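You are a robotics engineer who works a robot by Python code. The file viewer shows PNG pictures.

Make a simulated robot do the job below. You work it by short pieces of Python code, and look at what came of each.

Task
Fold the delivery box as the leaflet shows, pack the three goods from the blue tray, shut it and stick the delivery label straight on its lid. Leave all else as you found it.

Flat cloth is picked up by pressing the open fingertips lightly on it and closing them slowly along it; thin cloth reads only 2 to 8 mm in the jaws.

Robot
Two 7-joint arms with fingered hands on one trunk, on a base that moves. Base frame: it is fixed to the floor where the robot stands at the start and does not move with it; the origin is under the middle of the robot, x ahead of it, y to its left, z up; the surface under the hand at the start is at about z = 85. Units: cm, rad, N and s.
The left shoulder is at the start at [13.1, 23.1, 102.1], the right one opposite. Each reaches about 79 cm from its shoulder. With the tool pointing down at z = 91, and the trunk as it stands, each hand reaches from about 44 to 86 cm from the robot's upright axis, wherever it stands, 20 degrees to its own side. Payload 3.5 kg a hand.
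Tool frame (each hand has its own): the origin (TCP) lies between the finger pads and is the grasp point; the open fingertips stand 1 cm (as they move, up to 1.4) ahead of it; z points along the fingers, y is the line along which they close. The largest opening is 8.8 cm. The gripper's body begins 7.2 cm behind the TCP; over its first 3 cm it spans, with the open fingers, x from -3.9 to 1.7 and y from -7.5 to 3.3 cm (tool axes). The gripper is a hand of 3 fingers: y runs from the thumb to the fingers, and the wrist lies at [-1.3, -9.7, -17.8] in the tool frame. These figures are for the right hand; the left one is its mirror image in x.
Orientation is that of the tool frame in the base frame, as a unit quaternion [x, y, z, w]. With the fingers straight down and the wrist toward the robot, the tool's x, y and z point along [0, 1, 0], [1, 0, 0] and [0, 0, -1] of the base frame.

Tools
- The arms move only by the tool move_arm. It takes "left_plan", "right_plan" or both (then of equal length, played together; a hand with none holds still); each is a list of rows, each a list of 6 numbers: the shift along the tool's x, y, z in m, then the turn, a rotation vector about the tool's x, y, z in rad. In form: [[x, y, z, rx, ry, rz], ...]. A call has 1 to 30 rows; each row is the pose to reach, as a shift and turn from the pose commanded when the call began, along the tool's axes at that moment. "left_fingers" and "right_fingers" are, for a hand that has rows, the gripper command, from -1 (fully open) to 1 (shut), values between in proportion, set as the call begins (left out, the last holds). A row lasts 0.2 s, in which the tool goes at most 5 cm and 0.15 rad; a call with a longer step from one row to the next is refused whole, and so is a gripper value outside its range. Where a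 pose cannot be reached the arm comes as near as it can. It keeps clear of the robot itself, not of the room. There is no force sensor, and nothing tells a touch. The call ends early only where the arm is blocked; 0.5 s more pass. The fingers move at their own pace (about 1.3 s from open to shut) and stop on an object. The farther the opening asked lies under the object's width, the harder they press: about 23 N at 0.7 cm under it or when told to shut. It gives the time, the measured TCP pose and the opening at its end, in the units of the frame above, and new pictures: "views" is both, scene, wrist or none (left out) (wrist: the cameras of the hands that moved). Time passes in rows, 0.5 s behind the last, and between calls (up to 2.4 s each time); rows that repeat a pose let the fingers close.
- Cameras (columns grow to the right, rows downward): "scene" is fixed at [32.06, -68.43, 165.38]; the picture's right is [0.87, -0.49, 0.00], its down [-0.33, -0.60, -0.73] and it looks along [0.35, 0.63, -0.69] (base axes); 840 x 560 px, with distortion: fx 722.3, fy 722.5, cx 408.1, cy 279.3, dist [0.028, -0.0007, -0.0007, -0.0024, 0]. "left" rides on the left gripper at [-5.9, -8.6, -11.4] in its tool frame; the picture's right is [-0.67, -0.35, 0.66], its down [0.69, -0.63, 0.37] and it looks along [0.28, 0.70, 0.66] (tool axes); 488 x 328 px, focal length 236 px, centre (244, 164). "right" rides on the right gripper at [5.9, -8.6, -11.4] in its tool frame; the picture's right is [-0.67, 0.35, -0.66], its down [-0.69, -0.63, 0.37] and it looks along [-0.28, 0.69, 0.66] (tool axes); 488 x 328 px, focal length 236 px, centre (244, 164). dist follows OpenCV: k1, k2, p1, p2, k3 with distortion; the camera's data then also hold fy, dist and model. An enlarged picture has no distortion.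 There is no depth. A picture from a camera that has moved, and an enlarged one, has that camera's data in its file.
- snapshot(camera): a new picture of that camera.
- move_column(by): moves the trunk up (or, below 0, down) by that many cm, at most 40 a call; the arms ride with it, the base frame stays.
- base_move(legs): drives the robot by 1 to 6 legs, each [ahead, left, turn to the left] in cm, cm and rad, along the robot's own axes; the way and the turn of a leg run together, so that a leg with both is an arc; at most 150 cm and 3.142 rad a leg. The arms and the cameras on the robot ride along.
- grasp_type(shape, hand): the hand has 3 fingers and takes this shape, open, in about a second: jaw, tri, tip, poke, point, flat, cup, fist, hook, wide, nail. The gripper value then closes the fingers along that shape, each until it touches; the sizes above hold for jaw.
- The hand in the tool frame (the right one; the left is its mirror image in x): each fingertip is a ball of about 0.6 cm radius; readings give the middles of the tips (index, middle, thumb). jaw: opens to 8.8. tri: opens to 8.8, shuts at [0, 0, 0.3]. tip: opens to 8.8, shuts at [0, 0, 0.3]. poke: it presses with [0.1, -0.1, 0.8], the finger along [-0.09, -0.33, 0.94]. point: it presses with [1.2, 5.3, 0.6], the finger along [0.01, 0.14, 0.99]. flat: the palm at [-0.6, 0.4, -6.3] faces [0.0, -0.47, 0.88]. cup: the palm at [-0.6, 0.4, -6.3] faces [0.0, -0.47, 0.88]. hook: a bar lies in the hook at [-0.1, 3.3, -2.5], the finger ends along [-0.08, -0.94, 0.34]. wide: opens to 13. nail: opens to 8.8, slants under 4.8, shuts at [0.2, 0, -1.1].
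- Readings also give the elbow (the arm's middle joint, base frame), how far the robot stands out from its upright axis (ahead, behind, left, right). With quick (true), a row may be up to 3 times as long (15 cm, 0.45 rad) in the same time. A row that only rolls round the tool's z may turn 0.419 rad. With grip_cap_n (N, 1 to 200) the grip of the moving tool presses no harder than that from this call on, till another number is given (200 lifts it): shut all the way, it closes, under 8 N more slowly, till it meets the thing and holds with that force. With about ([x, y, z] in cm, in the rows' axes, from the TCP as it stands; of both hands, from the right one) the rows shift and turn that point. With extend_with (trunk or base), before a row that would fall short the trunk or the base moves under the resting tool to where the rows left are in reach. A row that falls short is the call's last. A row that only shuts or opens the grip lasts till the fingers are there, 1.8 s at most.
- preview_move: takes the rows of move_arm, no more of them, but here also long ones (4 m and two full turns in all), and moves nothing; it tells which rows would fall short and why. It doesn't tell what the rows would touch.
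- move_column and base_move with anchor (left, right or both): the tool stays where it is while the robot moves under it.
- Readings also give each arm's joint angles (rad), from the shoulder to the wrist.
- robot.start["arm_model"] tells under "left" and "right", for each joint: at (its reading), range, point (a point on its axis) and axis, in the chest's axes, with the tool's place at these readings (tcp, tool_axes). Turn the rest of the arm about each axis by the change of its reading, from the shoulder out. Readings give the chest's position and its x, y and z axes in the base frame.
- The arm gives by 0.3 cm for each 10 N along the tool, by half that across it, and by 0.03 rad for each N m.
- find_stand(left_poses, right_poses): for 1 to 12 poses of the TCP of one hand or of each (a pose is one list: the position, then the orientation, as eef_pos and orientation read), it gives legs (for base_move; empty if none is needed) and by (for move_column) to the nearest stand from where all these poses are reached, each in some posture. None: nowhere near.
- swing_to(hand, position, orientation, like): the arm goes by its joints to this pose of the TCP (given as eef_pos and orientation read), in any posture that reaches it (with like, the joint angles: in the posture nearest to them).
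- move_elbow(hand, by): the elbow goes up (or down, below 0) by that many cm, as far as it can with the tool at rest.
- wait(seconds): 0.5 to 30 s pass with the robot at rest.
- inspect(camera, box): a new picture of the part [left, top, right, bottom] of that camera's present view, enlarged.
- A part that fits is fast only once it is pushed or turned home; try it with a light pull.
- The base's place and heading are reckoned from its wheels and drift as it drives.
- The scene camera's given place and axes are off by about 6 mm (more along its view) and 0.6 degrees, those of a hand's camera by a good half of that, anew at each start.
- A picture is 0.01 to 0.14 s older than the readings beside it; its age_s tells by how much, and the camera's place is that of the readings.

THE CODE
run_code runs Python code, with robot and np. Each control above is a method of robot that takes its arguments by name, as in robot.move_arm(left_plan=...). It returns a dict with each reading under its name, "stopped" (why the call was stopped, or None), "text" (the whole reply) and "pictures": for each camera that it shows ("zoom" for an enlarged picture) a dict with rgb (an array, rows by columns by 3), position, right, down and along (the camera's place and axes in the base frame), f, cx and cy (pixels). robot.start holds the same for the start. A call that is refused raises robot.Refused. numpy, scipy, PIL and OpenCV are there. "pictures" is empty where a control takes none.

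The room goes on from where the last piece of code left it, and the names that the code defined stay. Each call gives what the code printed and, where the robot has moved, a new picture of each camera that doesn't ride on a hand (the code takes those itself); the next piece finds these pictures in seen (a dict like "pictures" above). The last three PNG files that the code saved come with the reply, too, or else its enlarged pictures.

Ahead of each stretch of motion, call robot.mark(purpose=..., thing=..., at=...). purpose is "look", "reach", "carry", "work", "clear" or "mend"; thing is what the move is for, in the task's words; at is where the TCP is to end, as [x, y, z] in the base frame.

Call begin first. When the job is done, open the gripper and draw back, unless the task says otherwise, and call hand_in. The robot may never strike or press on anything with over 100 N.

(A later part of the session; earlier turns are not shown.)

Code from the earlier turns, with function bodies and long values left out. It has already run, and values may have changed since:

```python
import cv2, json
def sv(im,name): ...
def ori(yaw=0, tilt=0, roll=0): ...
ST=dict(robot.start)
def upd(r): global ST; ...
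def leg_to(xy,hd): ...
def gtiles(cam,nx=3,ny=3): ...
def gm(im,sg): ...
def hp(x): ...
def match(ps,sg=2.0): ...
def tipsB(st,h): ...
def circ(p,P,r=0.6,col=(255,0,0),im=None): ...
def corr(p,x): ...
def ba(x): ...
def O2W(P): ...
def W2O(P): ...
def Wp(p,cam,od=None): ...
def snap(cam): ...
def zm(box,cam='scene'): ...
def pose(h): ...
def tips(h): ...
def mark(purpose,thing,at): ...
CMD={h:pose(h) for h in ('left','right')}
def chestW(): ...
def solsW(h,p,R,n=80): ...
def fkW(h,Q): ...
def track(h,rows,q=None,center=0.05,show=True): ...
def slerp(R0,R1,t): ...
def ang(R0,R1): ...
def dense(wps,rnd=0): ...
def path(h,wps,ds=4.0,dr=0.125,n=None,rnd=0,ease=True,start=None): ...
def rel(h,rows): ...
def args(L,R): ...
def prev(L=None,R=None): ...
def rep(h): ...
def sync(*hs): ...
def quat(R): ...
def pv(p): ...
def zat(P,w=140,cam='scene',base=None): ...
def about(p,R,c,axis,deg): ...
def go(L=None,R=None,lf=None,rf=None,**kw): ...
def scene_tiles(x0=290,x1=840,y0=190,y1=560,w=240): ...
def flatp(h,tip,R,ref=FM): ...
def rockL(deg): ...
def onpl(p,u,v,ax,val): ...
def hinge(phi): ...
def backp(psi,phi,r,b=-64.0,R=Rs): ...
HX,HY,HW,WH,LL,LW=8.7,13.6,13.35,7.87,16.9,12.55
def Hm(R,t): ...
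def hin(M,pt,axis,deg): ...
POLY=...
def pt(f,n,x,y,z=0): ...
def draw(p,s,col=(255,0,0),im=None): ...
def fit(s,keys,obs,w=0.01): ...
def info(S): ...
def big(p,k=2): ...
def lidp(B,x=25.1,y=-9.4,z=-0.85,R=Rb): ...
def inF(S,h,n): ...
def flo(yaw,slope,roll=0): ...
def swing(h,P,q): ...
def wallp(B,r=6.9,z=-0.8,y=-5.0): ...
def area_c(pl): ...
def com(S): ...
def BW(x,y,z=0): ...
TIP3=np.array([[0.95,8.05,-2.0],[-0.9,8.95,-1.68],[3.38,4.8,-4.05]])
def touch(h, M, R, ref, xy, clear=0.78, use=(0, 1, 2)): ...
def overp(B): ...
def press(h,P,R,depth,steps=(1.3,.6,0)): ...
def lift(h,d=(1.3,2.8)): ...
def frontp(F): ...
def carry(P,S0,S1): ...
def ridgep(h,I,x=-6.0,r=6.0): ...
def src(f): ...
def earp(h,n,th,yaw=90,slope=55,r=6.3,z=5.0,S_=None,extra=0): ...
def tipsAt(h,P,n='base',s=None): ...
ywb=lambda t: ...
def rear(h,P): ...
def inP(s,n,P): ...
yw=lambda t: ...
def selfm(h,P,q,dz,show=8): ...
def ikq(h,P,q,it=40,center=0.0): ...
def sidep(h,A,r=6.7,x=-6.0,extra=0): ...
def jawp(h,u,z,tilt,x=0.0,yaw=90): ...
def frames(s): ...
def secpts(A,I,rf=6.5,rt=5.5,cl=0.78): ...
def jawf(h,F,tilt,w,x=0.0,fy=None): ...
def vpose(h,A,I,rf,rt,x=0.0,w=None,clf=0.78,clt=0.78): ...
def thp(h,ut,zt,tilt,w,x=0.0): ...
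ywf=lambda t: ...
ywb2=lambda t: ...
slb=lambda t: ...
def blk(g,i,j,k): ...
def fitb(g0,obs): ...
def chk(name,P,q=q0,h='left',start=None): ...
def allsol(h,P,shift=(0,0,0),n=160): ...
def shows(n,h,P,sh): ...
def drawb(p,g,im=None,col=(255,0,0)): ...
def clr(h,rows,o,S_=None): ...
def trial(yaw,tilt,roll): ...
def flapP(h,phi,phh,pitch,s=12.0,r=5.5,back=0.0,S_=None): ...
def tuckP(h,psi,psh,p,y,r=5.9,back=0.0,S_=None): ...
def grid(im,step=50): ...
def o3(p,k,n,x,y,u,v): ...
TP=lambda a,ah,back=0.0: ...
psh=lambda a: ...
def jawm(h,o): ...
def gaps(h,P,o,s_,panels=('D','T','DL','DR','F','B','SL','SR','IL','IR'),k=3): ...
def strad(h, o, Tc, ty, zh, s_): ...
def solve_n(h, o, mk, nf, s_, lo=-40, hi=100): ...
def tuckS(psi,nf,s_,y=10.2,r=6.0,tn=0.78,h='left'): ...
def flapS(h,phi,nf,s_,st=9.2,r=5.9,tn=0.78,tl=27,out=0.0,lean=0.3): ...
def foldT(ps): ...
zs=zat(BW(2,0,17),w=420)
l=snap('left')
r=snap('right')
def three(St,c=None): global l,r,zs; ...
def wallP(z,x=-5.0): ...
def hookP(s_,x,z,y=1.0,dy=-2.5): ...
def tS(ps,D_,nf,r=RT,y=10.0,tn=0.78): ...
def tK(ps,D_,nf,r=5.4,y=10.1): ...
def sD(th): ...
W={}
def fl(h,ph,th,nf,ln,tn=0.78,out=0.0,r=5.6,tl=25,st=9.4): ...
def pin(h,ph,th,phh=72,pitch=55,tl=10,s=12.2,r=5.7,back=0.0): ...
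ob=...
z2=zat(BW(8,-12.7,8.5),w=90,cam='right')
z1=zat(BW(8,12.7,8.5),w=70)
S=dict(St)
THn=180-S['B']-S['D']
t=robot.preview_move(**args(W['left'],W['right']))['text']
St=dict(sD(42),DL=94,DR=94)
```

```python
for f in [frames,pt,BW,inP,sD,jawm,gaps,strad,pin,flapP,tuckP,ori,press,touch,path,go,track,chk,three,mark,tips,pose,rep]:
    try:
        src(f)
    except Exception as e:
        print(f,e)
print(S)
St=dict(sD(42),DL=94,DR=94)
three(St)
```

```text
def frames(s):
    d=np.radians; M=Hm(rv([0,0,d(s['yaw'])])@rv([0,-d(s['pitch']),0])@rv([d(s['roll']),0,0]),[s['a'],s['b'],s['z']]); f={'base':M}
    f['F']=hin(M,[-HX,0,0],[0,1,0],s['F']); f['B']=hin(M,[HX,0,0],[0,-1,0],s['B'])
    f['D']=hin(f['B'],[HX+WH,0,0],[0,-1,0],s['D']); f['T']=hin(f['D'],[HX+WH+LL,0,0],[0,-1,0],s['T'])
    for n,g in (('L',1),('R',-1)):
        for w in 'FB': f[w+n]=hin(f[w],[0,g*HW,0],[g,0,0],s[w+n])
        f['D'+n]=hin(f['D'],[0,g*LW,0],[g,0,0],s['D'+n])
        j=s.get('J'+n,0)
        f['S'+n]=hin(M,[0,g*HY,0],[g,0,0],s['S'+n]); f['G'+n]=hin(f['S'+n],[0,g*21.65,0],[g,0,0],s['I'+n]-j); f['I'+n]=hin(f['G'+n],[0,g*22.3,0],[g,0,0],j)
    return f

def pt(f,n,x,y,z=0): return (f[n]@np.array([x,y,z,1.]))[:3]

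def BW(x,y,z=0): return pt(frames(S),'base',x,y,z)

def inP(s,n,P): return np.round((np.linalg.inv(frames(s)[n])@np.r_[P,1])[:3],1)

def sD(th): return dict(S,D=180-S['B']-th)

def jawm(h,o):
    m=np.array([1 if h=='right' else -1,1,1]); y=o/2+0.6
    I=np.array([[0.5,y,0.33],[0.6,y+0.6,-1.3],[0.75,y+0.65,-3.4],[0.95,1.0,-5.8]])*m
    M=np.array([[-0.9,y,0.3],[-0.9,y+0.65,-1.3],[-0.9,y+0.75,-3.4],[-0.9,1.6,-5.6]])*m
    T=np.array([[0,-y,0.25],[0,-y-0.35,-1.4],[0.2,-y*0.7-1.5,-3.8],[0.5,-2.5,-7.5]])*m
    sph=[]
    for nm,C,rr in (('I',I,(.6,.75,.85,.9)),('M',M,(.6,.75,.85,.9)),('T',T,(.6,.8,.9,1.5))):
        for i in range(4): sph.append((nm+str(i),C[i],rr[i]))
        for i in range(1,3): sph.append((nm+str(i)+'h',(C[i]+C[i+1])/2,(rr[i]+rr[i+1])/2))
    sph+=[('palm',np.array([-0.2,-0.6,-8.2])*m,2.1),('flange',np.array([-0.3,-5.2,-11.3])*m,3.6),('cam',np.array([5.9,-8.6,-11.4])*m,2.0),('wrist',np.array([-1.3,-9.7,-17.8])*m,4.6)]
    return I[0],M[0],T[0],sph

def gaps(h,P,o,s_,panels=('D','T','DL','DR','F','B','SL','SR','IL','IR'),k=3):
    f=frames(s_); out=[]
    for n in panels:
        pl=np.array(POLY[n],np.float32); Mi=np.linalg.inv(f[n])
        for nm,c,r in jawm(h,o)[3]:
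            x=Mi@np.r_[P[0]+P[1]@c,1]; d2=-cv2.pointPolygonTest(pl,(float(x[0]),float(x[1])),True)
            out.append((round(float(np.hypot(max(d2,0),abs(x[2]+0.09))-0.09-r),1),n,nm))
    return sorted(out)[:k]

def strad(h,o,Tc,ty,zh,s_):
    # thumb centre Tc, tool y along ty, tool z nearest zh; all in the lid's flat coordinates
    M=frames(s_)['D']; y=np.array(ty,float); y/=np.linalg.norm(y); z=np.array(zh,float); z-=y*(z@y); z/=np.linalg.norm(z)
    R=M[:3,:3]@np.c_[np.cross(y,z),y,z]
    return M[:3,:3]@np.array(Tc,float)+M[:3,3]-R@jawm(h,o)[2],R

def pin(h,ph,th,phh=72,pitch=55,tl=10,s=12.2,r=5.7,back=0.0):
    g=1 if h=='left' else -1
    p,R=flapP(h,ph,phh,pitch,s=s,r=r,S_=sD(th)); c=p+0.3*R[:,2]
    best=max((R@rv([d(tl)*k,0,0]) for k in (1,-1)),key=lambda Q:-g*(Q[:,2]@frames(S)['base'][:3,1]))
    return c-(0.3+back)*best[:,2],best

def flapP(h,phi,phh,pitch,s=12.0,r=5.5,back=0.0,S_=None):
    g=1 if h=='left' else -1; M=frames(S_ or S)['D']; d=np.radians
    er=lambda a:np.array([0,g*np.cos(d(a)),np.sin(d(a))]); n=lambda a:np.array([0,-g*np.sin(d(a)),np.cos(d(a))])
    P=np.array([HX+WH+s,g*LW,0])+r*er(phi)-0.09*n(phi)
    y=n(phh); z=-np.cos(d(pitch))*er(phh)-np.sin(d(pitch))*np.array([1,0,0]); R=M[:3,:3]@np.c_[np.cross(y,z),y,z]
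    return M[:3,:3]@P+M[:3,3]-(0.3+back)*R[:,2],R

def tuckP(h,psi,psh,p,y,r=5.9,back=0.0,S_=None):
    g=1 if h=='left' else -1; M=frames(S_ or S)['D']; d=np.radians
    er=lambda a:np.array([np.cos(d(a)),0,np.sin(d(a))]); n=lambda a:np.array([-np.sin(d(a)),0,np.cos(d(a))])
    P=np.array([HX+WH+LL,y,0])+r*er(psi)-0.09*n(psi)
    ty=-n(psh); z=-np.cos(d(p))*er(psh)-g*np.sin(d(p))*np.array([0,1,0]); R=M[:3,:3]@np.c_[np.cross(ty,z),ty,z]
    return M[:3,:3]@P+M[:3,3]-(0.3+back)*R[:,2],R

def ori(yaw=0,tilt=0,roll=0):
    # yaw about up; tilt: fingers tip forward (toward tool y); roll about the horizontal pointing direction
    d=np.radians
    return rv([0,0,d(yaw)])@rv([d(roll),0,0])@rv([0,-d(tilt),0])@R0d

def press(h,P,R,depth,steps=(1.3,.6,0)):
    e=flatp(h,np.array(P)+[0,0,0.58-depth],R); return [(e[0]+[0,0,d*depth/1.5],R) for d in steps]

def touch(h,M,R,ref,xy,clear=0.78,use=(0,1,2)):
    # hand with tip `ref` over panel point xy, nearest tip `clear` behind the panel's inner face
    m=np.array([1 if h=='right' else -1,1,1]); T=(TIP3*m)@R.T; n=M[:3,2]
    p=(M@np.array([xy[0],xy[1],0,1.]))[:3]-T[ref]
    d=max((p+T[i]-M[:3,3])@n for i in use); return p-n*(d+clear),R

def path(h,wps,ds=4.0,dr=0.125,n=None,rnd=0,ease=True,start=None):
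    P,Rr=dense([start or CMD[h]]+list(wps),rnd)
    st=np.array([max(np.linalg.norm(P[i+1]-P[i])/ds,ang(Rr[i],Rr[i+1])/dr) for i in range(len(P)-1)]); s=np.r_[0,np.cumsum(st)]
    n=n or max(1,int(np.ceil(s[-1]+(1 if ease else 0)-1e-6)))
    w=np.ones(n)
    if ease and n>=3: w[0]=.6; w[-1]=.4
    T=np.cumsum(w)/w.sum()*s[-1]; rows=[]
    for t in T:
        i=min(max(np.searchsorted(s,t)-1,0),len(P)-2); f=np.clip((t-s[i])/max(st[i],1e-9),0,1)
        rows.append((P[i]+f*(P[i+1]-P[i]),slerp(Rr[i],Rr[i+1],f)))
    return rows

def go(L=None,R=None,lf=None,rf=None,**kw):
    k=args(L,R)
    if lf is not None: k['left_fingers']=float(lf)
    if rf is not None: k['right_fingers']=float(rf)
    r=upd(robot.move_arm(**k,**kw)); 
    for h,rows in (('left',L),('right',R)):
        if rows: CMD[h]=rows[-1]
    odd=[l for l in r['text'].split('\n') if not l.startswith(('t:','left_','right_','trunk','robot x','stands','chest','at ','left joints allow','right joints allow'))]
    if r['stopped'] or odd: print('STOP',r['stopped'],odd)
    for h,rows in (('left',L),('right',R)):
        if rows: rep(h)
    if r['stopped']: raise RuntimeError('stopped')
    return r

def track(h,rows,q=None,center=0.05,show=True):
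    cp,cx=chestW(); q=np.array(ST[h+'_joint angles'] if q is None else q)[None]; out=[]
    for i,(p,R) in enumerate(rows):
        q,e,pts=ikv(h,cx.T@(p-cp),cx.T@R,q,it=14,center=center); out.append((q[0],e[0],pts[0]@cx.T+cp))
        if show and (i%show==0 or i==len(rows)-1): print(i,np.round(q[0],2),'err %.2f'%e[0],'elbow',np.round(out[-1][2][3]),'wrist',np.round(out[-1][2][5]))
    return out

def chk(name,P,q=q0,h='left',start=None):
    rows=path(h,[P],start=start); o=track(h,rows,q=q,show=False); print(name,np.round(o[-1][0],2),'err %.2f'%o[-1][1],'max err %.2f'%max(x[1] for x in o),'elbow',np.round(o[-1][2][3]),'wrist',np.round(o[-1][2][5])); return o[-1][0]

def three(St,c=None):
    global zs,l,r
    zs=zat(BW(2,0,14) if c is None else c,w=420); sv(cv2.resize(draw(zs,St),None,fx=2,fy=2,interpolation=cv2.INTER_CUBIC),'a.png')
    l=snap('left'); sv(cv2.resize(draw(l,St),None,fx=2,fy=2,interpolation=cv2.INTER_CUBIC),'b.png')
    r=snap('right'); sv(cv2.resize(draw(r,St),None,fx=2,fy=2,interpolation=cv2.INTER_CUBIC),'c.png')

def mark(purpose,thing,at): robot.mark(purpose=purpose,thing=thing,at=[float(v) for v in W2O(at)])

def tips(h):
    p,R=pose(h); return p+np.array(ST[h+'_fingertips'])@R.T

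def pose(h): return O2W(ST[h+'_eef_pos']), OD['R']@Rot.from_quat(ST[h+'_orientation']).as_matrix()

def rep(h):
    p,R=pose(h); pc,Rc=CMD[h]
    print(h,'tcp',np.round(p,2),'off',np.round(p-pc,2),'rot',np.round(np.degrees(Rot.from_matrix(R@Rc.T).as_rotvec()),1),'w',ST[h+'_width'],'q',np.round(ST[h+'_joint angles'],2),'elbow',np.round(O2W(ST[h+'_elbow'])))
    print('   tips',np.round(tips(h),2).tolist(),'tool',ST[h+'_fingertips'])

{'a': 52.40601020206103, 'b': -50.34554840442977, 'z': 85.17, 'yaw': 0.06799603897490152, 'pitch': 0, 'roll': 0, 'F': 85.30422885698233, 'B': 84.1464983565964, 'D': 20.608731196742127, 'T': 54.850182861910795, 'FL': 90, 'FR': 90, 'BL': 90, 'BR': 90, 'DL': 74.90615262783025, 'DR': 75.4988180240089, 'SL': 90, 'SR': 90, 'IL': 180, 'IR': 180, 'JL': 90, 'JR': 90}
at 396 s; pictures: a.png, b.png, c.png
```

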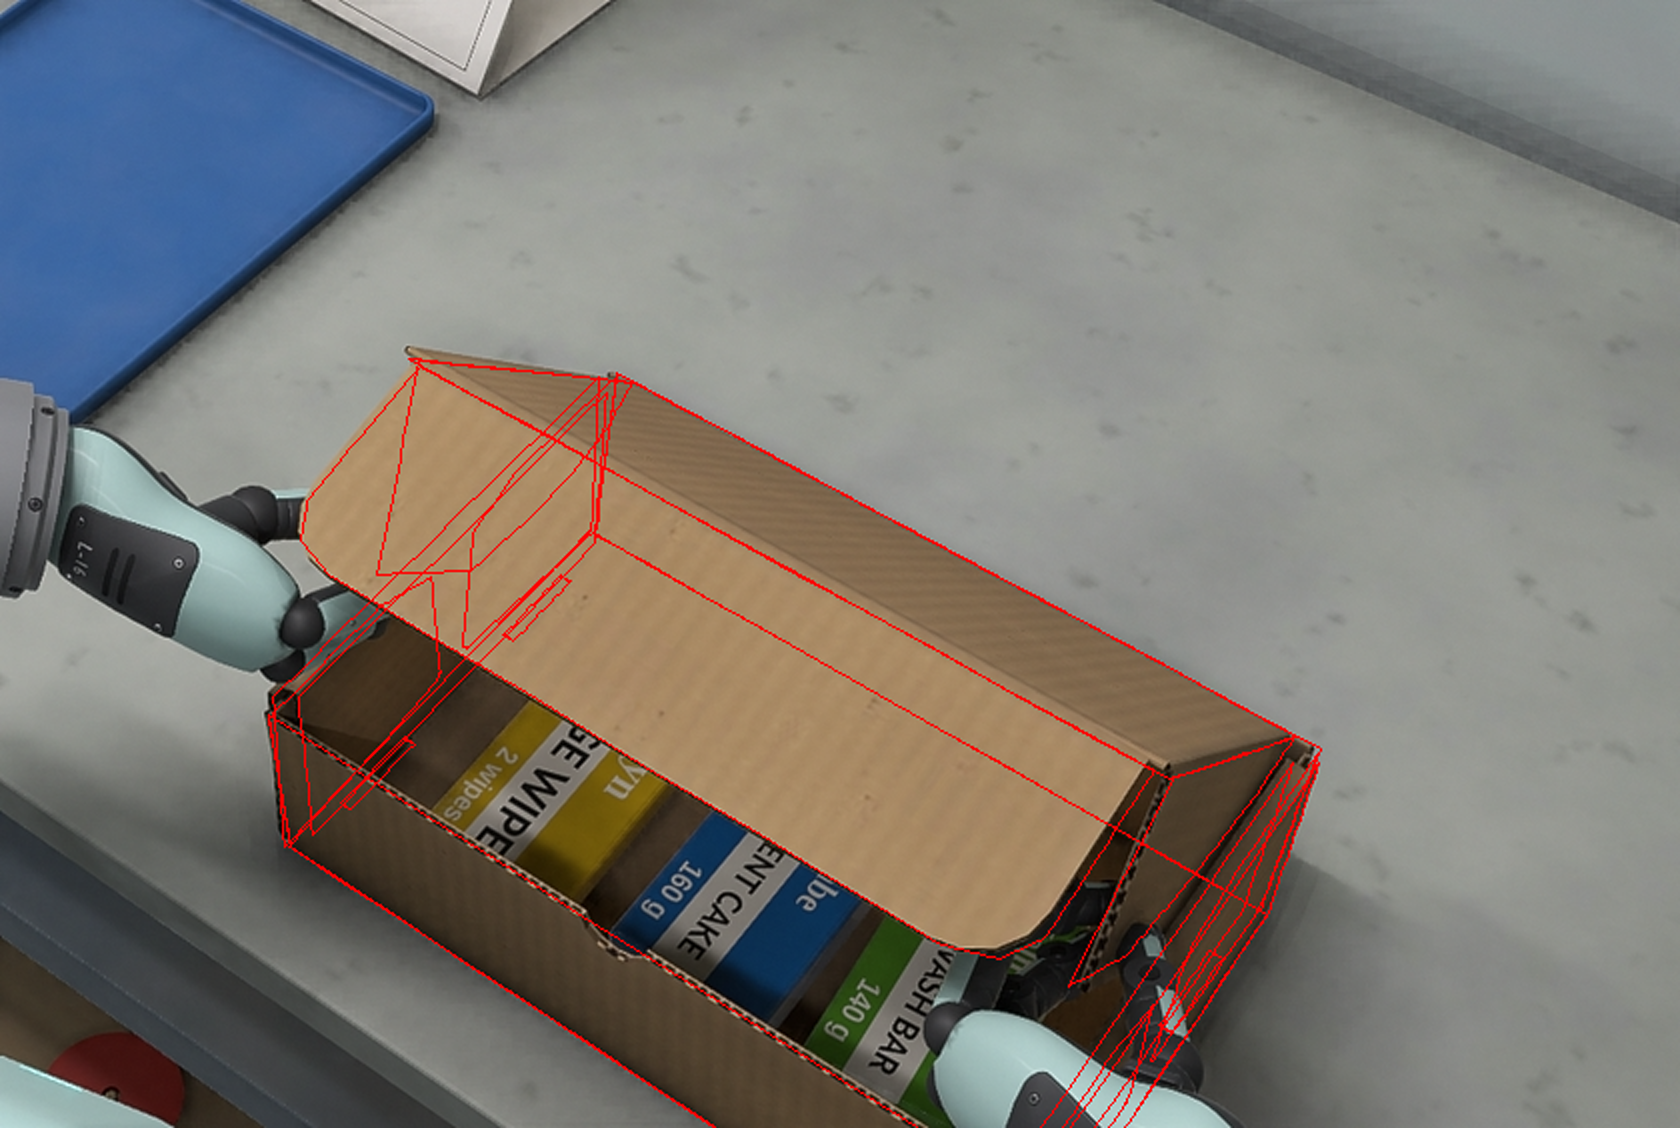

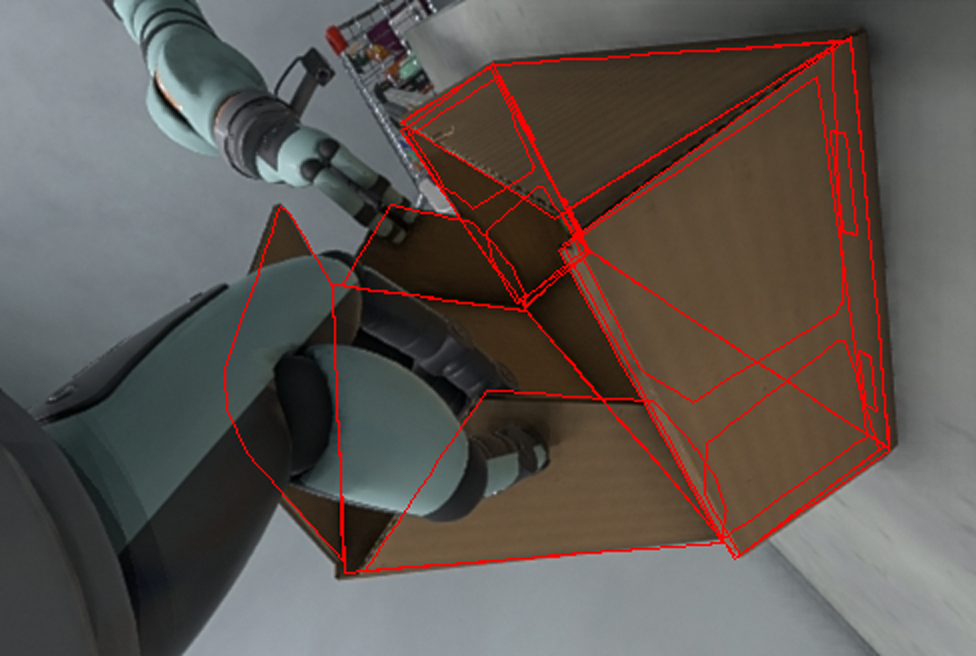

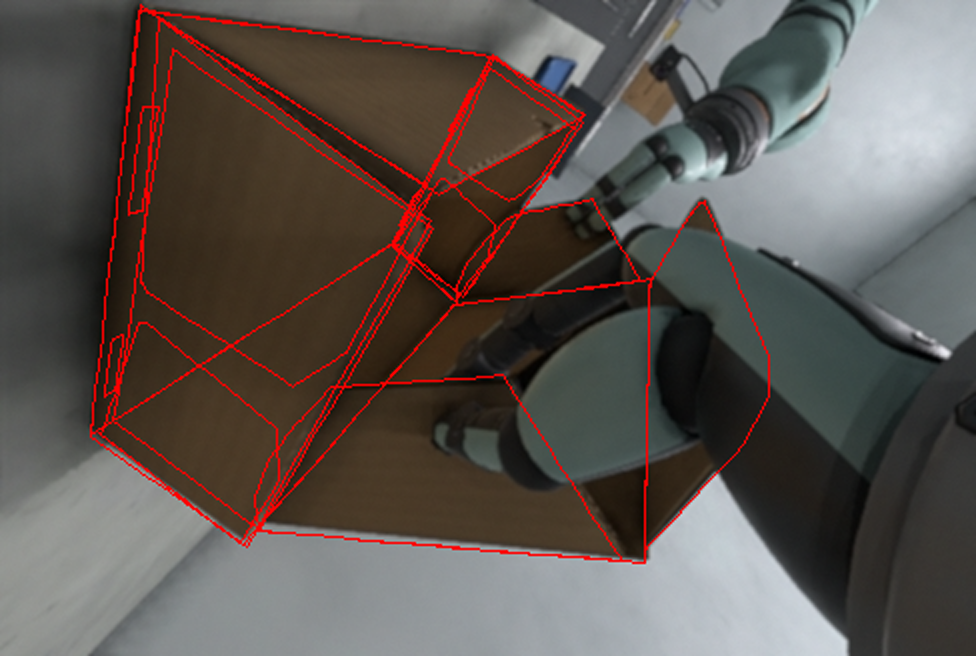

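```python
print(TIP3, POLY['T'], POLY['DR'], POLY['F'])
St=dict(sD(42),DL=89,DR=89)
pR,RR=CMD['right']; print(np.round(RR,2)); print(np.round(CMD['left'][1],2))
XL=HX+WH
def lidP(h,th,R,s,y,ref=0,clear=0.78): return touch(h,frames(sD(th))['D'],R,ref,(XL+s,y),clear=clear)
for yaw,tilt,roll in [(90,20,0),(90,20,15),(90,20,-15),(75,20,0),(60,15,0),(75,10,0),(90,30,0),(80,30,0)]:
    Rn=ori(yaw,tilt,roll); P=lidP('right',42,Rn,7.5,-0.5)
    print((yaw,tilt,roll),np.round(P[0],1),'z',np.round(Rn[:,2],2),gaps('right',P,0,St,k=4), 'turn',round(np.degrees(ang(RR,Rn))))
    chk('',P,q=ST['right_joint angles'],h='right')
```

```text
[[ 0.95  8.05 -2.  ]
 [-0.9   8.95 -1.68]
 [ 3.38  4.8  -4.05]] [(33.47, -12.1), (33.47, 12.1), (38.9, 12.1), (40.1, 11.4), (40.55, 10.0), (40.55, -10.0), (40.1, -11.4), (38.9, -12.1)] [(16.8, -12.55), (17.5, -14.4), (19.2, -16.3), (21.3, -17.9), (23.9, -19.55), (30.3, -19.55), (32.8, -12.55)] [(-8.7, -13.35), (-8.7, 13.35), (-16.57, 13.35), (-16.57, -13.35)]
[[-0.27 -0.23  0.94]
 [-0.13  0.97  0.2 ]
 [-0.95 -0.06 -0.29]]
[[ 0.27 -0.22  0.94]
 [-0.12 -0.97 -0.2 ]
 [ 0.95 -0.06 -0.29]]
(90, 20, 0) [ 58.5 -57.7  94.7] z [ 0.    0.34 -0.94] [(-0.7, 'D', 'T1h'), (-0.6, 'D', 'I1'), (-0.5, 'D', 'I1h'), (-0.5, 'D', 'T1')] turn 75
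 [ 1.88  0.86 -1.26  0.98 -1.02  1.41  1.58] err 0.00 max err 0.00 elbow [ 34. -85. 105.] wrist [ 60. -73. 108.]
(90, 20, 15) [ 56.8 -57.7  94.2] z [-0.24  0.34 -0.91] [(-0.9, 'D', 'T2'), (-0.7, 'D', 'I2'), (-0.7, 'D', 'M1h'), (-0.3, 'D', 'I1h')] turn 90
 [ 1.89  0.78 -1.3   0.82 -1.    1.63  1.61] err 0.00 max err 0.00 elbow [ 35. -83. 104.] wrist [ 62. -73. 107.]
(90, 20, -15) [ 60.  -57.7  95.6] z [ 0.24  0.34 -0.91] [(-0.6, 'D', 'I0'), (-0.4, 'D', 'T0'), (0.1, 'D', 'I1'), (0.2, 'D', 'T1')] turn 61
 [ 1.87  0.93 -1.23  1.13 -1.04  1.18  1.54] err 0.00 max err 0.00 elbow [ 33. -87. 105.] wrist [ 58. -73. 109.]
(75, 20, 0) [ 57.1 -57.7  95.2] z [ 0.09  0.33 -0.94] [(-0.8, 'D', 'T2'), (-0.7, 'D', 'I1h'), (-0.6, 'D', 'M1'), (-0.5, 'D', 'T2h')] turn 77
 [ 1.79  1.02 -1.14  1.36 -1.19  1.05  2.13] err 0.00 max err 0.00 elbow [ 32. -90. 104.] wrist [ 54. -73. 109.]
(60, 15, 0) [ 55.2 -57.6  95.9] z [ 0.13  0.22 -0.97] [(-1.1, 'D', 'T2h'), (-0.9, 'D', 'I2'), (-0.9, 'D', 'flange'), (-0.8, 'D', 'T3')] turn 81
 [ 1.65  1.   -0.84  1.6  -1.82  1.18  2.72] err 0.00 max err 0.00 elbow [ 32. -91. 101.] wrist [ 49. -70. 111.]
(75, 10, 0) [ 56.6 -58.4  96.1] z [ 0.04  0.17 -0.98] [(-0.9, 'D', 'T1h'), (-0.7, 'D', 'I1h'), (-0.4, 'D', 'M1'), (-0.4, 'D', 'T2')] turn 77
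 [ 1.9   0.99 -1.19  1.31 -1.35  1.24  2.18] err 0.00 max err 0.00 elbow [ 32. -88. 106.] wrist [ 55. -71. 112.]
(90, 30, 0) [ 58.8 -56.8  94. ] z [ 0.    0.5  -0.87] [(-0.8, 'D', 'I1h'), (-0.8, 'D', 'T2'), (-0.6, 'D', 'T1h'), (-0.4, 'D', 'M1')] turn 78
 [ 1.79  0.85 -1.19  0.98 -0.87  1.33  1.49] err 0.00 max err 0.00 elbow [ 34. -86. 102.] wrist [ 60. -74. 105.]
(80, 30, 0) [ 58.1 -56.9  94.3] z [ 0.09  0.49 -0.87] [(-1.0, 'D', 'T2h'), (-0.7, 'D', 'I1h'), (-0.6, 'D', 'I2'), (-0.6, 'D', 'M1')] turn 77
 [ 1.72  0.98 -1.12  1.26 -0.93  1.02  1.83] err 0.00 max err 0.00 elbow [ 32. -90. 102.] wrist [ 56. -74. 105.]
at 396 s; pictures: none, as the robot has not moved
```

```python
def onP(h,n,s_,R,xy,o=0,ref=None,gap=0.0):
    M=frames(s_)[n]; nn=M[:3,2]; sph=jawm(h,o)[3]
    hts=[((R@c)@nn+r_,nm,c,r_) for nm,c,r_ in sph]; top=max(hts,key=lambda t:t[0])
    c=top[2] if ref is None else [c for nm,c,r_ in sph if nm==ref][0]
    p=(M@np.array([xy[0],xy[1],0,1.]))[:3]-R@c
    p=p-nn*((p-M[:3,3])@nn+top[0]+0.18+gap)
    return p,R
for yaw,tilt,roll in [(90,20,0),(90,20,15),(90,10,10),(75,20,0),(75,20,10),(75,10,0),(90,30,0),(80,30,0),(80,20,0)]:
    Rn=ori(yaw,tilt,roll); P=onP('right','D',St,Rn,(XL+7.5,-0.5))
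    print((yaw,tilt,roll),np.round(P[0],1),'z',np.round(Rn[:,2],2),gaps('right',P,0,St,k=6), 'turn',round(np.degrees(ang(RR,Rn))))
    chk('',P,q=ST['right_joint angles'],h='right')
```

```text
(90, 20, 0) [ 57.4 -51.5  98.7] z [ 0.    0.34 -0.94] [(0.0, 'D', 'I0'), (0.1, 'D', 'T0'), (0.9, 'D', 'T1'), (0.9, 'D', 'cam'), (1.0, 'D', 'M0'), (1.0, 'DR', 'cam')] turn 75
 [ 1.97  0.76 -1.22  0.97 -1.08  1.36  1.75] err 0.00 max err 0.00 elbow [ 35. -82. 107.] wrist [ 59. -67. 112.]
(90, 20, 15) [ 57.  -50.4  99. ] z [-0.24  0.34 -0.91] [(0.0, 'D', 'T0'), (0.1, 'D', 'I0'), (0.7, 'D', 'M0'), (1.1, 'D', 'T1'), (1.4, 'D', 'I1'), (1.8, 'D', 'T1h')] turn 90
 [ 2.02  0.59 -1.27  0.62 -1.06  1.67  1.69] err 0.00 max err 0.00 elbow [ 35. -76. 107.] wrist [ 62. -66. 112.]
(90, 10, 10) [ 57.4 -51.5  98.7] z [-0.17  0.17 -0.97] [(0.0, 'D', 'I0'), (0.2, 'D', 'T0'), (0.8, 'D', 'M0'), (1.2, 'D', 'I1'), (1.3, 'D', 'T1'), (2.0, 'D', 'I1h')] turn 84
 [ 2.09  0.54 -1.35  0.54 -1.2   1.78  1.61] err 0.00 max err 0.00 elbow [ 35. -74. 108.] wrist [ 61. -64. 114.]
(75, 20, 0) [ 66.6 -40.8  91.9] z [ 0.09  0.33 -0.94] [(-0.0, 'D', 'cam'), (3.0, 'B', 'T2'), (3.0, 'D', 'T2'), (3.1, 'B', 'T1h'), (3.1, 'D', 'T1h'), (3.4, 'B', 'I1')] turn 77
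 [ 2.01  0.15 -1.12  0.1  -1.19  1.28  1.64] err 2.26 max err 2.26 elbow [ 34. -64. 103.] wrist [ 62. -56. 105.]
(75, 20, 10) [ 57.1 -50.4  99. ] z [-0.07  0.37 -0.93] [(0.0, 'D', 'T0'), (0.2, 'D', 'I0'), (0.9, 'D', 'T1'), (1.0, 'D', 'M0'), (1.2, 'T', 'cam'), (1.3, 'D', 'cam')] turn 87
 [ 1.91  0.79 -1.12  1.12 -1.22  1.19  2.25] err 0.00 max err 0.00 elbow [ 35. -83. 105.] wrist [ 57. -66. 112.]
(75, 10, 0) [ 57.2 -51.6  98.8] z [ 0.04  0.17 -0.98] [(0.0, 'D', 'I0'), (0.0, 'D', 'T0'), (0.9, 'D', 'M0'), (0.9, 'D', 'T1'), (1.1, 'D', 'I1'), (1.5, 'D', 'T1h')] turn 77
 [ 1.98  0.79 -1.15  1.16 -1.45  1.29  2.26] err 0.00 max err 0.00 elbow [ 34. -83. 107.] wrist [ 55. -64. 115.]
(90, 30, 0) [ 63.7 -37.7  94.1] z [ 0.    0.5  -0.87] [(0.0, 'D', 'cam'), (0.9, 'B', 'I0'), (1.1, 'B', 'T0'), (1.1, 'D', 'I0'), (1.1, 'D', 'T0'), (1.2, 'DL', 'I0')] turn 78
 [ 1.93  0.35 -1.15  0.54 -0.93  1.18  1.57] err 3.72 max err 3.72 elbow [ 36. -70. 102.] wrist [ 61. -56. 104.]
(80, 30, 0) [ 65.9 -38.9  94.1] z [ 0.09  0.49 -0.87] [(0.0, 'D', 'cam'), (3.0, 'B', 'I0'), (3.0, 'D', 'I0'), (3.2, 'B', 'T0'), (3.2, 'B', 'T1'), (3.2, 'D', 'T0')] turn 77
 [ 1.91  0.34 -1.07  0.52 -1.04  1.07  1.72] err 2.79 max err 2.79 elbow [ 36. -70. 102.] wrist [ 61. -57. 104.]
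(80, 20, 0) [ 65.7 -40.1  91.9] z [ 0.06  0.34 -0.94] [(-0.0, 'D', 'cam'), (2.4, 'B', 'I1'), (2.4, 'B', 'T1h'), (2.4, 'D', 'I1'), (2.4, 'D', 'T1h'), (2.5, 'B', 'T2')] turn 76
 [ 1.94  0.34 -1.18  0.51 -1.14  1.14  1.79] err 3.18 max err 3.18 elbow [ 36. -70. 102.] wrist [ 61. -56. 105.]
at 396 s; pictures: none, as the robot has not moved
```

```python
def gp(h,P,o,s_,names=None,k=3,**kw):
    g=gaps(h,P,o,s_,k=999,**kw)
    return [x for x in g if names is None or x[2] in names][:k]
def onP(h,n,s_,R,xy,o=0,ref=None,gap=0.0):
    M=frames(s_)[n]; nn=M[:3,2]; sph=[x for x in jawm(h,o)[3] if x[0] not in('cam','wrist','flange','palm')]
    hts=[((R@c)@nn+r_,nm,c,r_) for nm,c,r_ in sph]; top=max(hts,key=lambda t:t[0])
    c=top[2] if ref is None else [c for nm,c,r_ in sph if nm==ref][0]
    p=(M@np.array([xy[0],xy[1],0,1.]))[:3]-R@c
    p=p-nn*((p-M[:3,3])@nn+top[0]+0.18+gap)
    return p,R
for yaw,tilt,roll in [(80,10,5),(80,5,5),(75,10,5),(75,5,0),(70,5,5),(85,10,5)]:
    Rn=ori(yaw,tilt,roll); P=onP('right','D',St,Rn,(XL+7.5,-0.5),ref='I0')
    print((yaw,tilt,roll),np.round(P[0],1),gp('right',P,0,St,k=3),gp('right',P,0,St,['cam','flange'],2))
    chk('',P,q=ST['right_joint angles'],h='right')
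Rn=ori(80,10,5)
P0=pin('right',89.5,42,82,64,8,r=5.5); R0_=P0[1]
P1=(P0[0]-4.2*R0_[:,2]+[0,-0.3,0.2],R0_)
P2=(BW(-7.5,-18.5,14.5),slerp(R0_,Rn,0.15))
P3=(BW(-2.5,-19.0,20.5),slerp(R0_,Rn,0.55))
P4=(BW(3.5,-10,20.0),slerp(R0_,Rn,0.9))
P5=onP('right','D',St,Rn,(XL+7.5,-0.5),ref='I0',gap=2.0); P6=onP('right','D',St,Rn,(XL+7.5,-0.5),ref='I0',gap=0.3)
rows=path('right',[P1,P2,P3,P4,P5,P6],rnd=1,start=P0)
print(len(rows))
for i,x in enumerate(rows): print(i,np.round(x[0]-BW(0,0,0),1),gp('right',x,2.5,St))
o=track('right',rows,show=2)
```

```text
(80, 10, 5) [ 57.3 -51.6  98.8] [(0.0, 'D', 'I0'), (0.1, 'D', 'T0'), (0.9, 'D', 'M0')] [(2.6, 'D', 'cam'), (2.6, 'T', 'cam')]
 [ 2.02  0.73 -1.22  0.97 -1.3   1.42  2.04] err 0.00 max err 0.00 elbow [ 35. -80. 108.] wrist [ 58. -64. 114.]
(80, 5, 5) [ 57.3 -51.5  98.8] [(0.0, 'D', 'I0'), (0.1, 'D', 'T0'), (0.9, 'D', 'M0')] [(3.6, 'D', 'cam'), (3.6, 'T', 'cam')]
 [ 2.07  0.68 -1.25  0.89 -1.36  1.52  2.01] err 0.00 max err 0.00 elbow [ 35. -79. 109.] wrist [ 58. -63. 116.]
(75, 10, 5) [ 57.2 -51.6  98.8] [(0.0, 'D', 'I0'), (0.0, 'D', 'T0'), (0.9, 'D', 'M0')] [(2.5, 'D', 'cam'), (2.5, 'T', 'cam')]
 [ 1.99  0.76 -1.17  1.07 -1.38  1.35  2.21] err 0.00 max err 0.00 elbow [ 35. -82. 107.] wrist [ 56. -64. 114.]
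(75, 5, 0) [ 57.2 -51.6  98.9] [(0.0, 'D', 'I0'), (0.1, 'D', 'T0'), (0.9, 'D', 'M0')] [(3.0, 'D', 'cam'), (3.0, 'T', 'cam')]
 [ 2.03  0.75 -1.19  1.09 -1.5   1.39  2.23] err 0.00 max err 0.00 elbow [ 35. -81. 108.] wrist [ 56. -63. 116.]
(70, 5, 5) [ 57.1 -51.6  98.8] [(0.0, 'D', 'I0'), (-0.0, 'D', 'T0'), (0.8, 'D', 'M0')] [(3.4, 'T', 'cam'), (3.5, 'D', 'cam')]
 [ 2.01  0.74 -1.15  1.07 -1.52  1.41  2.33] err 0.00 max err 0.00 elbow [ 35. -81. 108.] wrist [ 56. -63. 116.]
(85, 10, 5) [ 57.3 -51.5  98.8] [(0.0, 'D', 'I0'), (0.1, 'D', 'T0'), (0.9, 'D', 'M0')] [(2.9, 'D', 'cam'), (2.9, 'T', 'cam')]
 [ 2.05  0.69 -1.26  0.87 -1.25  1.51  1.87] err 0.00 max err 0.00 elbow [ 35. -79. 108.] wrist [ 59. -64. 114.]
16
0 [ -5.5 -13.3  12.7] [(0.6, 'DR', 'I0'), (0.8, 'DR', 'M0'), (1.6, 'DR', 'T0')]
1 [ -7.5 -15.3  13.7] [(2.1, 'DR', 'I0'), (2.1, 'DR', 'M0'), (2.1, 'T', 'M1h')]
2 [ -7.5 -17.8  14.3] [(3.3, 'T', 'M1'), (3.3, 'T', 'M1h'), (3.6, 'DR', 'M0')]
3 [ -6.7 -18.6  15.4] [(3.4, 'T', 'M1h'), (3.5, 'T', 'M1'), (3.6, 'T', 'M2')]
4 [ -5.7 -18.7  16.7] [(3.4, 'T', 'M1'), (3.6, 'T', 'I1h'), (3.6, 'T', 'M1h')]
5 [ -4.6 -18.8  17.9] [(3.6, 'T', 'I1'), (3.6, 'T', 'M1'), (3.7, 'D', 'M1')]
6 [ -3.6 -18.9  19.1] [(3.7, 'D', 'M1'), (3.8, 'D', 'I1'), (3.8, 'D', 'M0')]
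7 [ -2.6 -18.9  20.3] [(3.9, 'D', 'I0'), (3.9, 'D', 'I1'), (3.9, 'DR', 'I0')]
8 [ -1.2 -17.1  20.4] [(2.4, 'D', 'I0'), (2.4, 'DR', 'I0'), (2.6, 'D', 'I1')]
9 [  0.2 -14.9  20.3] [(2.0, 'D', 'I0'), (2.1, 'DR', 'I0'), (2.6, 'D', 'I1')]
10 [  1.6 -12.8  20.2] [(2.9, 'D', 'I0'), (3.2, 'D', 'T0'), (3.2, 'DR', 'T0')]
11 [  3.1 -10.7  20. ] [(3.4, 'D', 'T0'), (3.5, 'DR', 'T0'), (3.8, 'D', 'I0')]
12 [ 4.2 -7.6 18.7] [(3.1, 'D', 'T0'), (3.6, 'D', 'I0'), (4.0, 'D', 'T1')]
13 [ 5.2 -4.5 16.9] [(2.5, 'D', 'T0'), (3.0, 'D', 'I0'), (3.4, 'D', 'T1')]
14 [ 5.9 -1.4 15. ] [(1.5, 'D', 'T0'), (2.1, 'D', 'I0'), (2.4, 'D', 'T1')]
15 [ 5.  -1.2 13.8] [(0.0, 'D', 'T0'), (0.6, 'D', 'I0'), (1.0, 'D', 'T1')]
0 [ 1.55  1.59 -1.05  2.37 -2.38  0.41  2.54] err 0.00 elbow [  19. -102.  106.] wrist [ 33. -76. 105.]
2 [ 1.69  1.8  -1.13  2.35 -1.59  0.38  2.03] err 0.00 elbow [  14. -103.  109.] wrist [ 32. -81. 109.]
4 [ 1.78  1.71 -1.08  2.16 -1.32  0.68  1.85] err 0.00 elbow [  16. -102.  109.] wrist [ 35. -81. 113.]
6 [ 1.88  1.58 -1.08  1.92 -1.27  0.99  1.84] err 0.00 elbow [  20. -100.  110.] wrist [ 40. -81. 118.]
8 [ 1.98  1.39 -1.12  1.66 -1.29  1.22  1.88] err 0.00 elbow [ 24. -97. 110.] wrist [ 45. -80. 120.]
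10 [ 2.05  1.16 -1.19  1.37 -1.29  1.38  1.93] err 0.00 elbow [ 29. -92. 111.] wrist [ 51. -76. 121.]
12 [ 2.08  0.92 -1.24  1.07 -1.27  1.48  1.95] err 0.00 elbow [ 33. -85. 111.] wrist [ 56. -71. 120.]
14 [ 2.07  0.69 -1.26  0.85 -1.26  1.47  1.96] err 0.00 elbow [ 35. -79. 109.] wrist [ 59. -65. 116.]
15 [ 2.04  0.73 -1.26  0.95 -1.26  1.41  2.03] err 0.00 elbow [ 35. -80. 108.] wrist [ 58. -64. 115.]
at 396 s; pictures: none, as the robot has not moved
```

```python
RL=ori(80,8,5)
P5=onP('right','D',St,RL,(XL+7.5,-0.8),ref='I0',gap=2.2)
P2=(BW(-7.5,-18.0,14.5),slerp(R0_,RL,0.15)); P3=(BW(-2.0,-18.5,20.8),slerp(R0_,RL,0.55)); P4=(BW(3.8,-10,20.0),slerp(R0_,RL,0.9))
rows=path('right',[P0],n=2,ease=False)+path('right',[P1,P2,P3,P4,P5],rnd=1,start=P0)
print(min(gp('right',x,2.5,St)[0] for x in rows[3:]))
PL=pin('left',89.5,42,82,64,8,r=5.5)
Lr=path('left',[PL],n=2,ease=False); Lr+= [PL]*(len(rows)-2)
mark('reach','lid of the delivery box',P5[0])
go(L=Lr,R=rows,rf=1-2.5/4.4)
three(St)
```

```text
(2.0, 'D', 'T0')
left tcp [ 48.87 -37.39  97.3 ] off [0.   0.21 0.14] rot [-0.2  0.2  0.6] w 0.09 q [ 1.54  1.62 -1.06  2.3  -2.18  0.32  2.37] elbow [ 18.  -1. 106.]
   tips [[48.85, -38.46, 96.61], [49.37, -38.01, 98.02], [48.83, -37.22, 96.92]] tool [[-0.54, 1.08, 0.39], [0.9, 0.45, 0.37], [-0.4, -0.14, 0.04]]
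right tcp [ 58.56 -52.24 100.47] off [-0.17 -0.38  0.04] rot [0.6 0.2 0.2] w 2.63 q [ 2.13  0.69 -1.34  0.82 -1.2   1.51  1.93] elbow [ 34. -78. 110.]
   tips [[58.4, -50.28, 100.51], [59.67, -50.66, 100.38], [58.22, -54.06, 100.07]] tool [[0.49, 1.88, 0.29], [-0.84, 1.72, 0.27], [-0.01, -1.89, 0.12]]
at 400 s; pictures: scene, a.png, b.png, c.png
```

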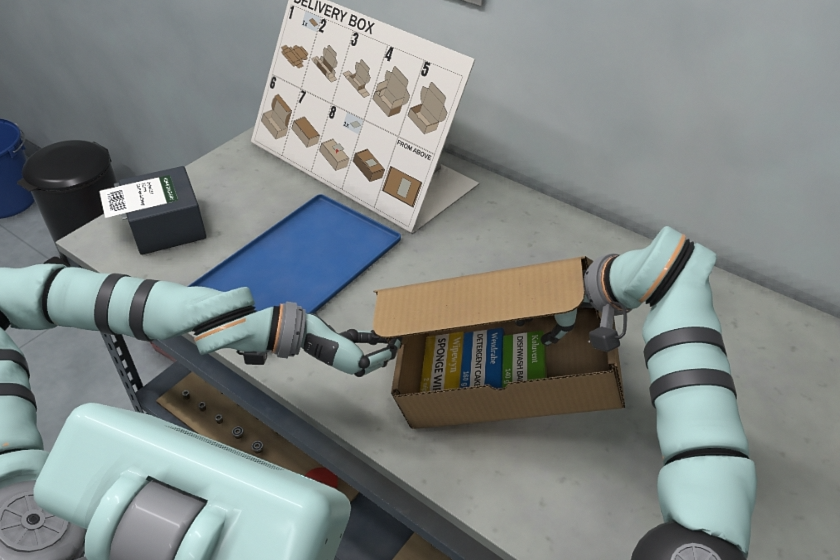

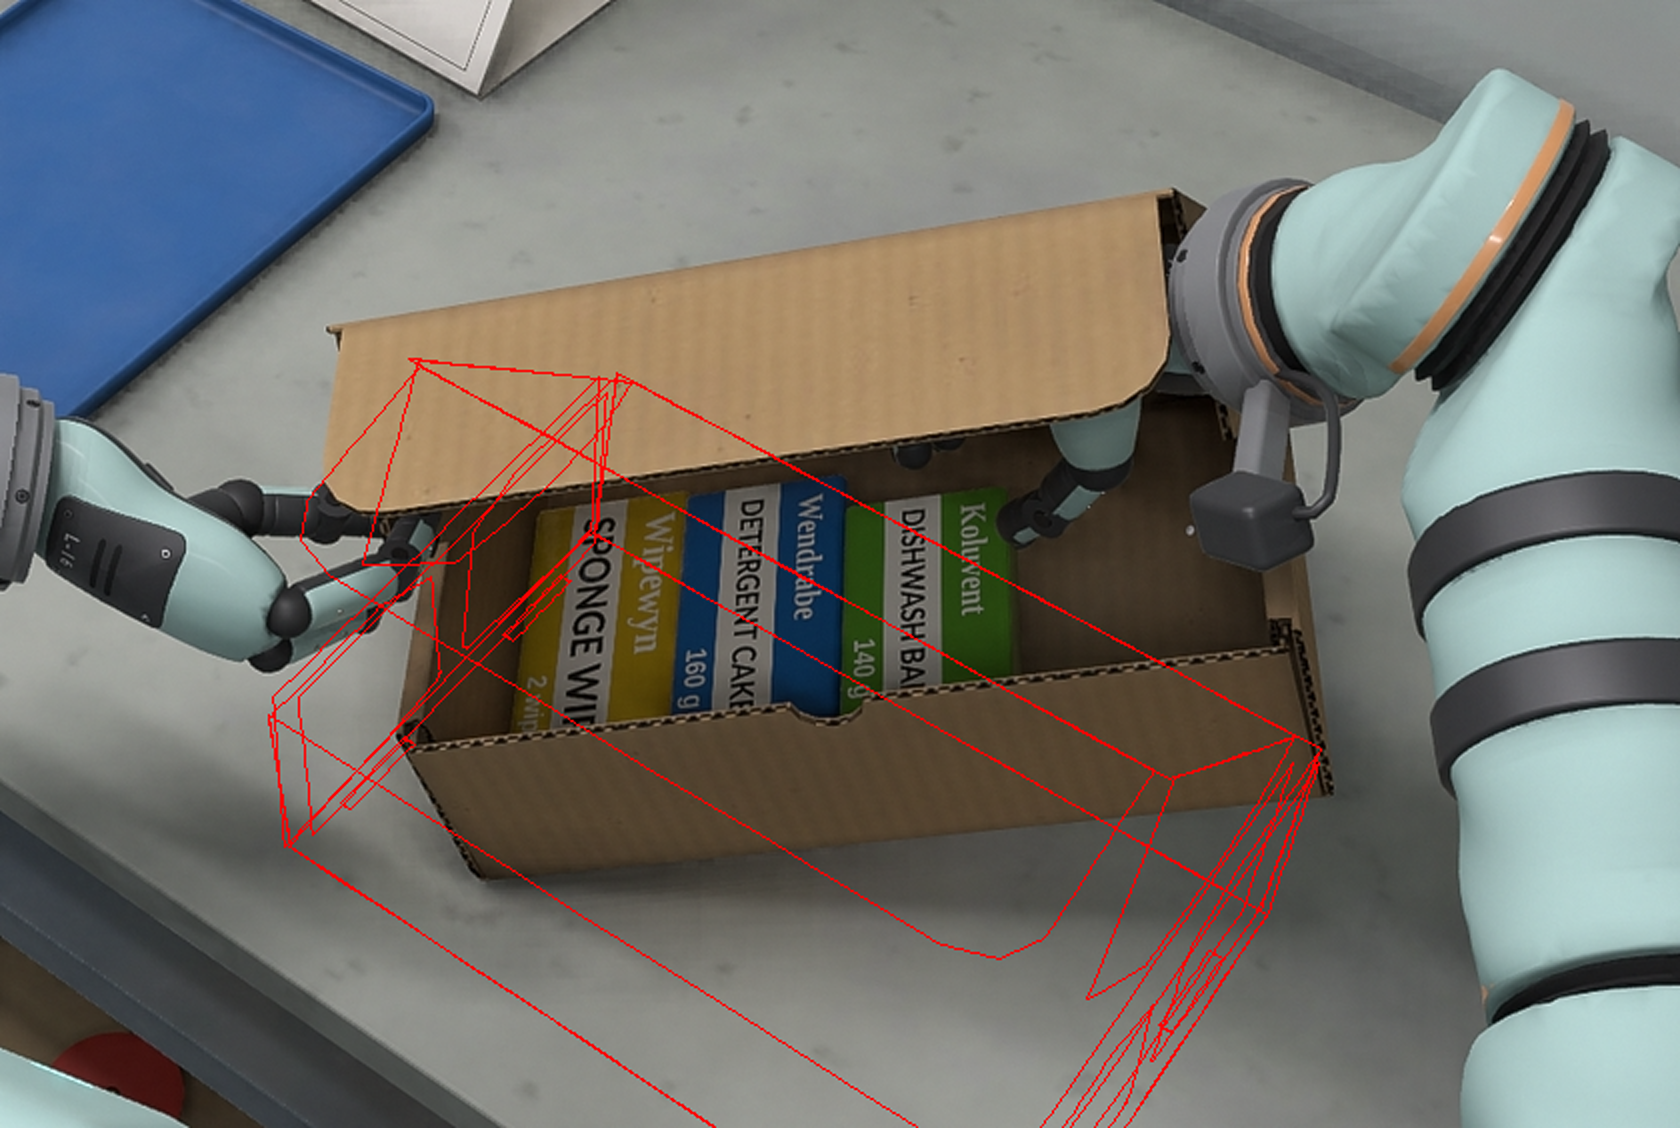

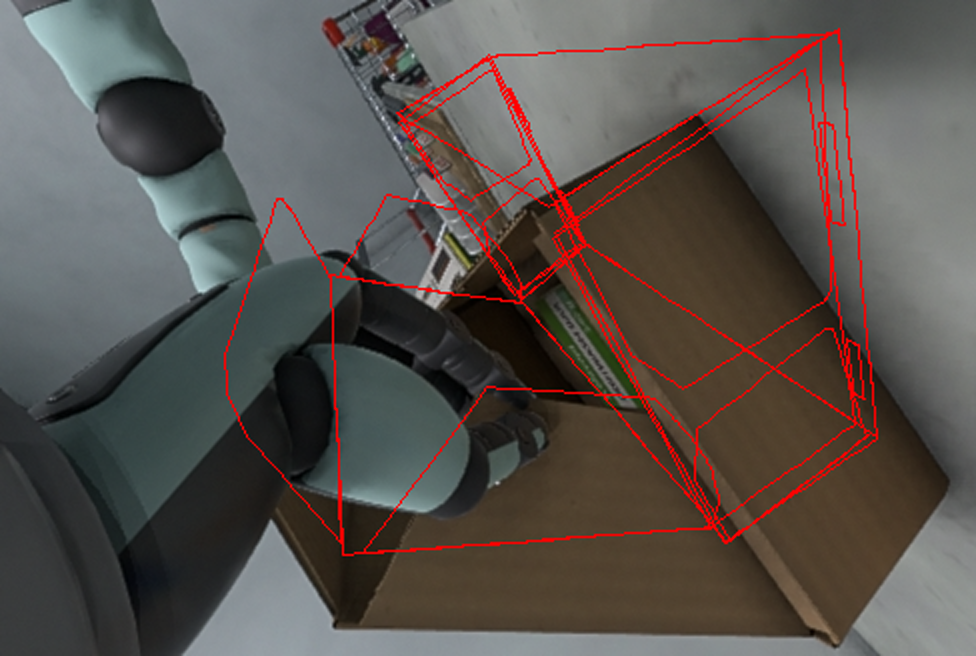

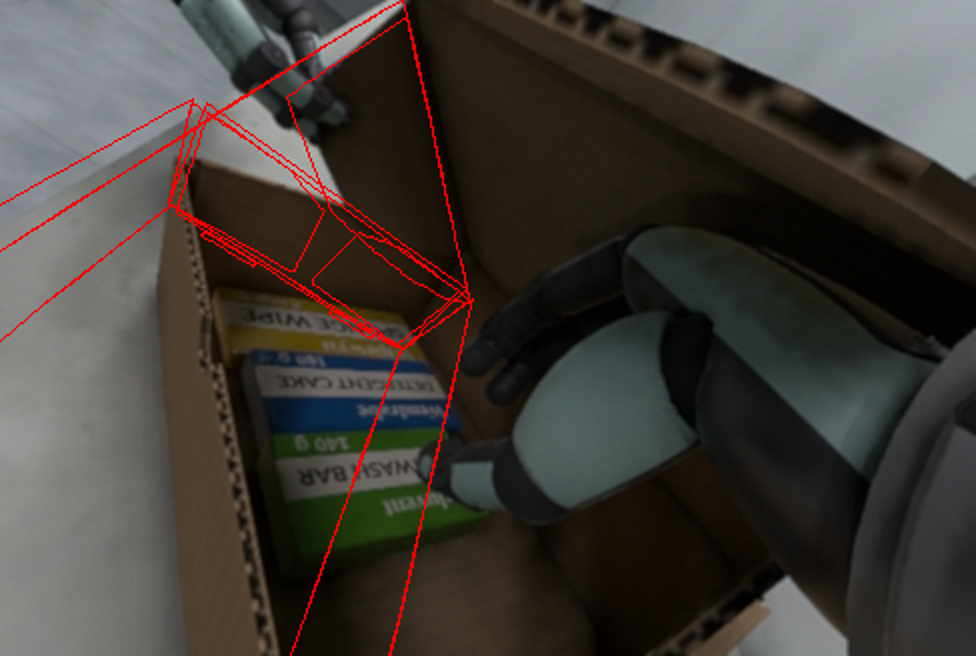

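```python
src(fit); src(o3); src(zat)
zs=zat(BW(4,0,12),w=420); sv(cv2.resize(zs['rgb'],None,fx=2,fy=2,interpolation=cv2.INTER_CUBIC),'a.png')
def gam(im,g=0.6): return (255*(im/255.)**g).astype(np.uint8)
l=snap('left'); sv(cv2.resize(gam(l['rgb']),None,fx=3,fy=3,interpolation=cv2.INTER_CUBIC),'b.png')
r=snap('right'); sv(cv2.resize(gam(r['rgb']),None,fx=3,fy=3,interpolation=cv2.INTER_CUBIC),'c.png')
```

```text
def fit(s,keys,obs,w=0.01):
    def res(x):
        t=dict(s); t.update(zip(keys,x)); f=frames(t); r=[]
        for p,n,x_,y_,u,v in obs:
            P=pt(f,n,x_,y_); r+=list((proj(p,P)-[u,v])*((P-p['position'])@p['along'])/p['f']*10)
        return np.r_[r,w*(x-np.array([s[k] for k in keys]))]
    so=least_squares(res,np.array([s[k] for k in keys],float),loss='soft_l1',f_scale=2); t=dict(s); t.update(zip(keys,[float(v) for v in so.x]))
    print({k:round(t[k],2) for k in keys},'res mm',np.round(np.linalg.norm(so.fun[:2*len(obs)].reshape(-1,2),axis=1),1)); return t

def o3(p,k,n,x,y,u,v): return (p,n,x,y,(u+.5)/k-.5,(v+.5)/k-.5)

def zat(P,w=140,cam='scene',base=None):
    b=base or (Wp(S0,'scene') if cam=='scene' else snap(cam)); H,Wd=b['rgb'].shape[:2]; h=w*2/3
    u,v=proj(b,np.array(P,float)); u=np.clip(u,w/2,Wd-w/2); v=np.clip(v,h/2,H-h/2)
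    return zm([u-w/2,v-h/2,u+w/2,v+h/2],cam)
at 400 s; pictures: a.png, b.png, c.png
```

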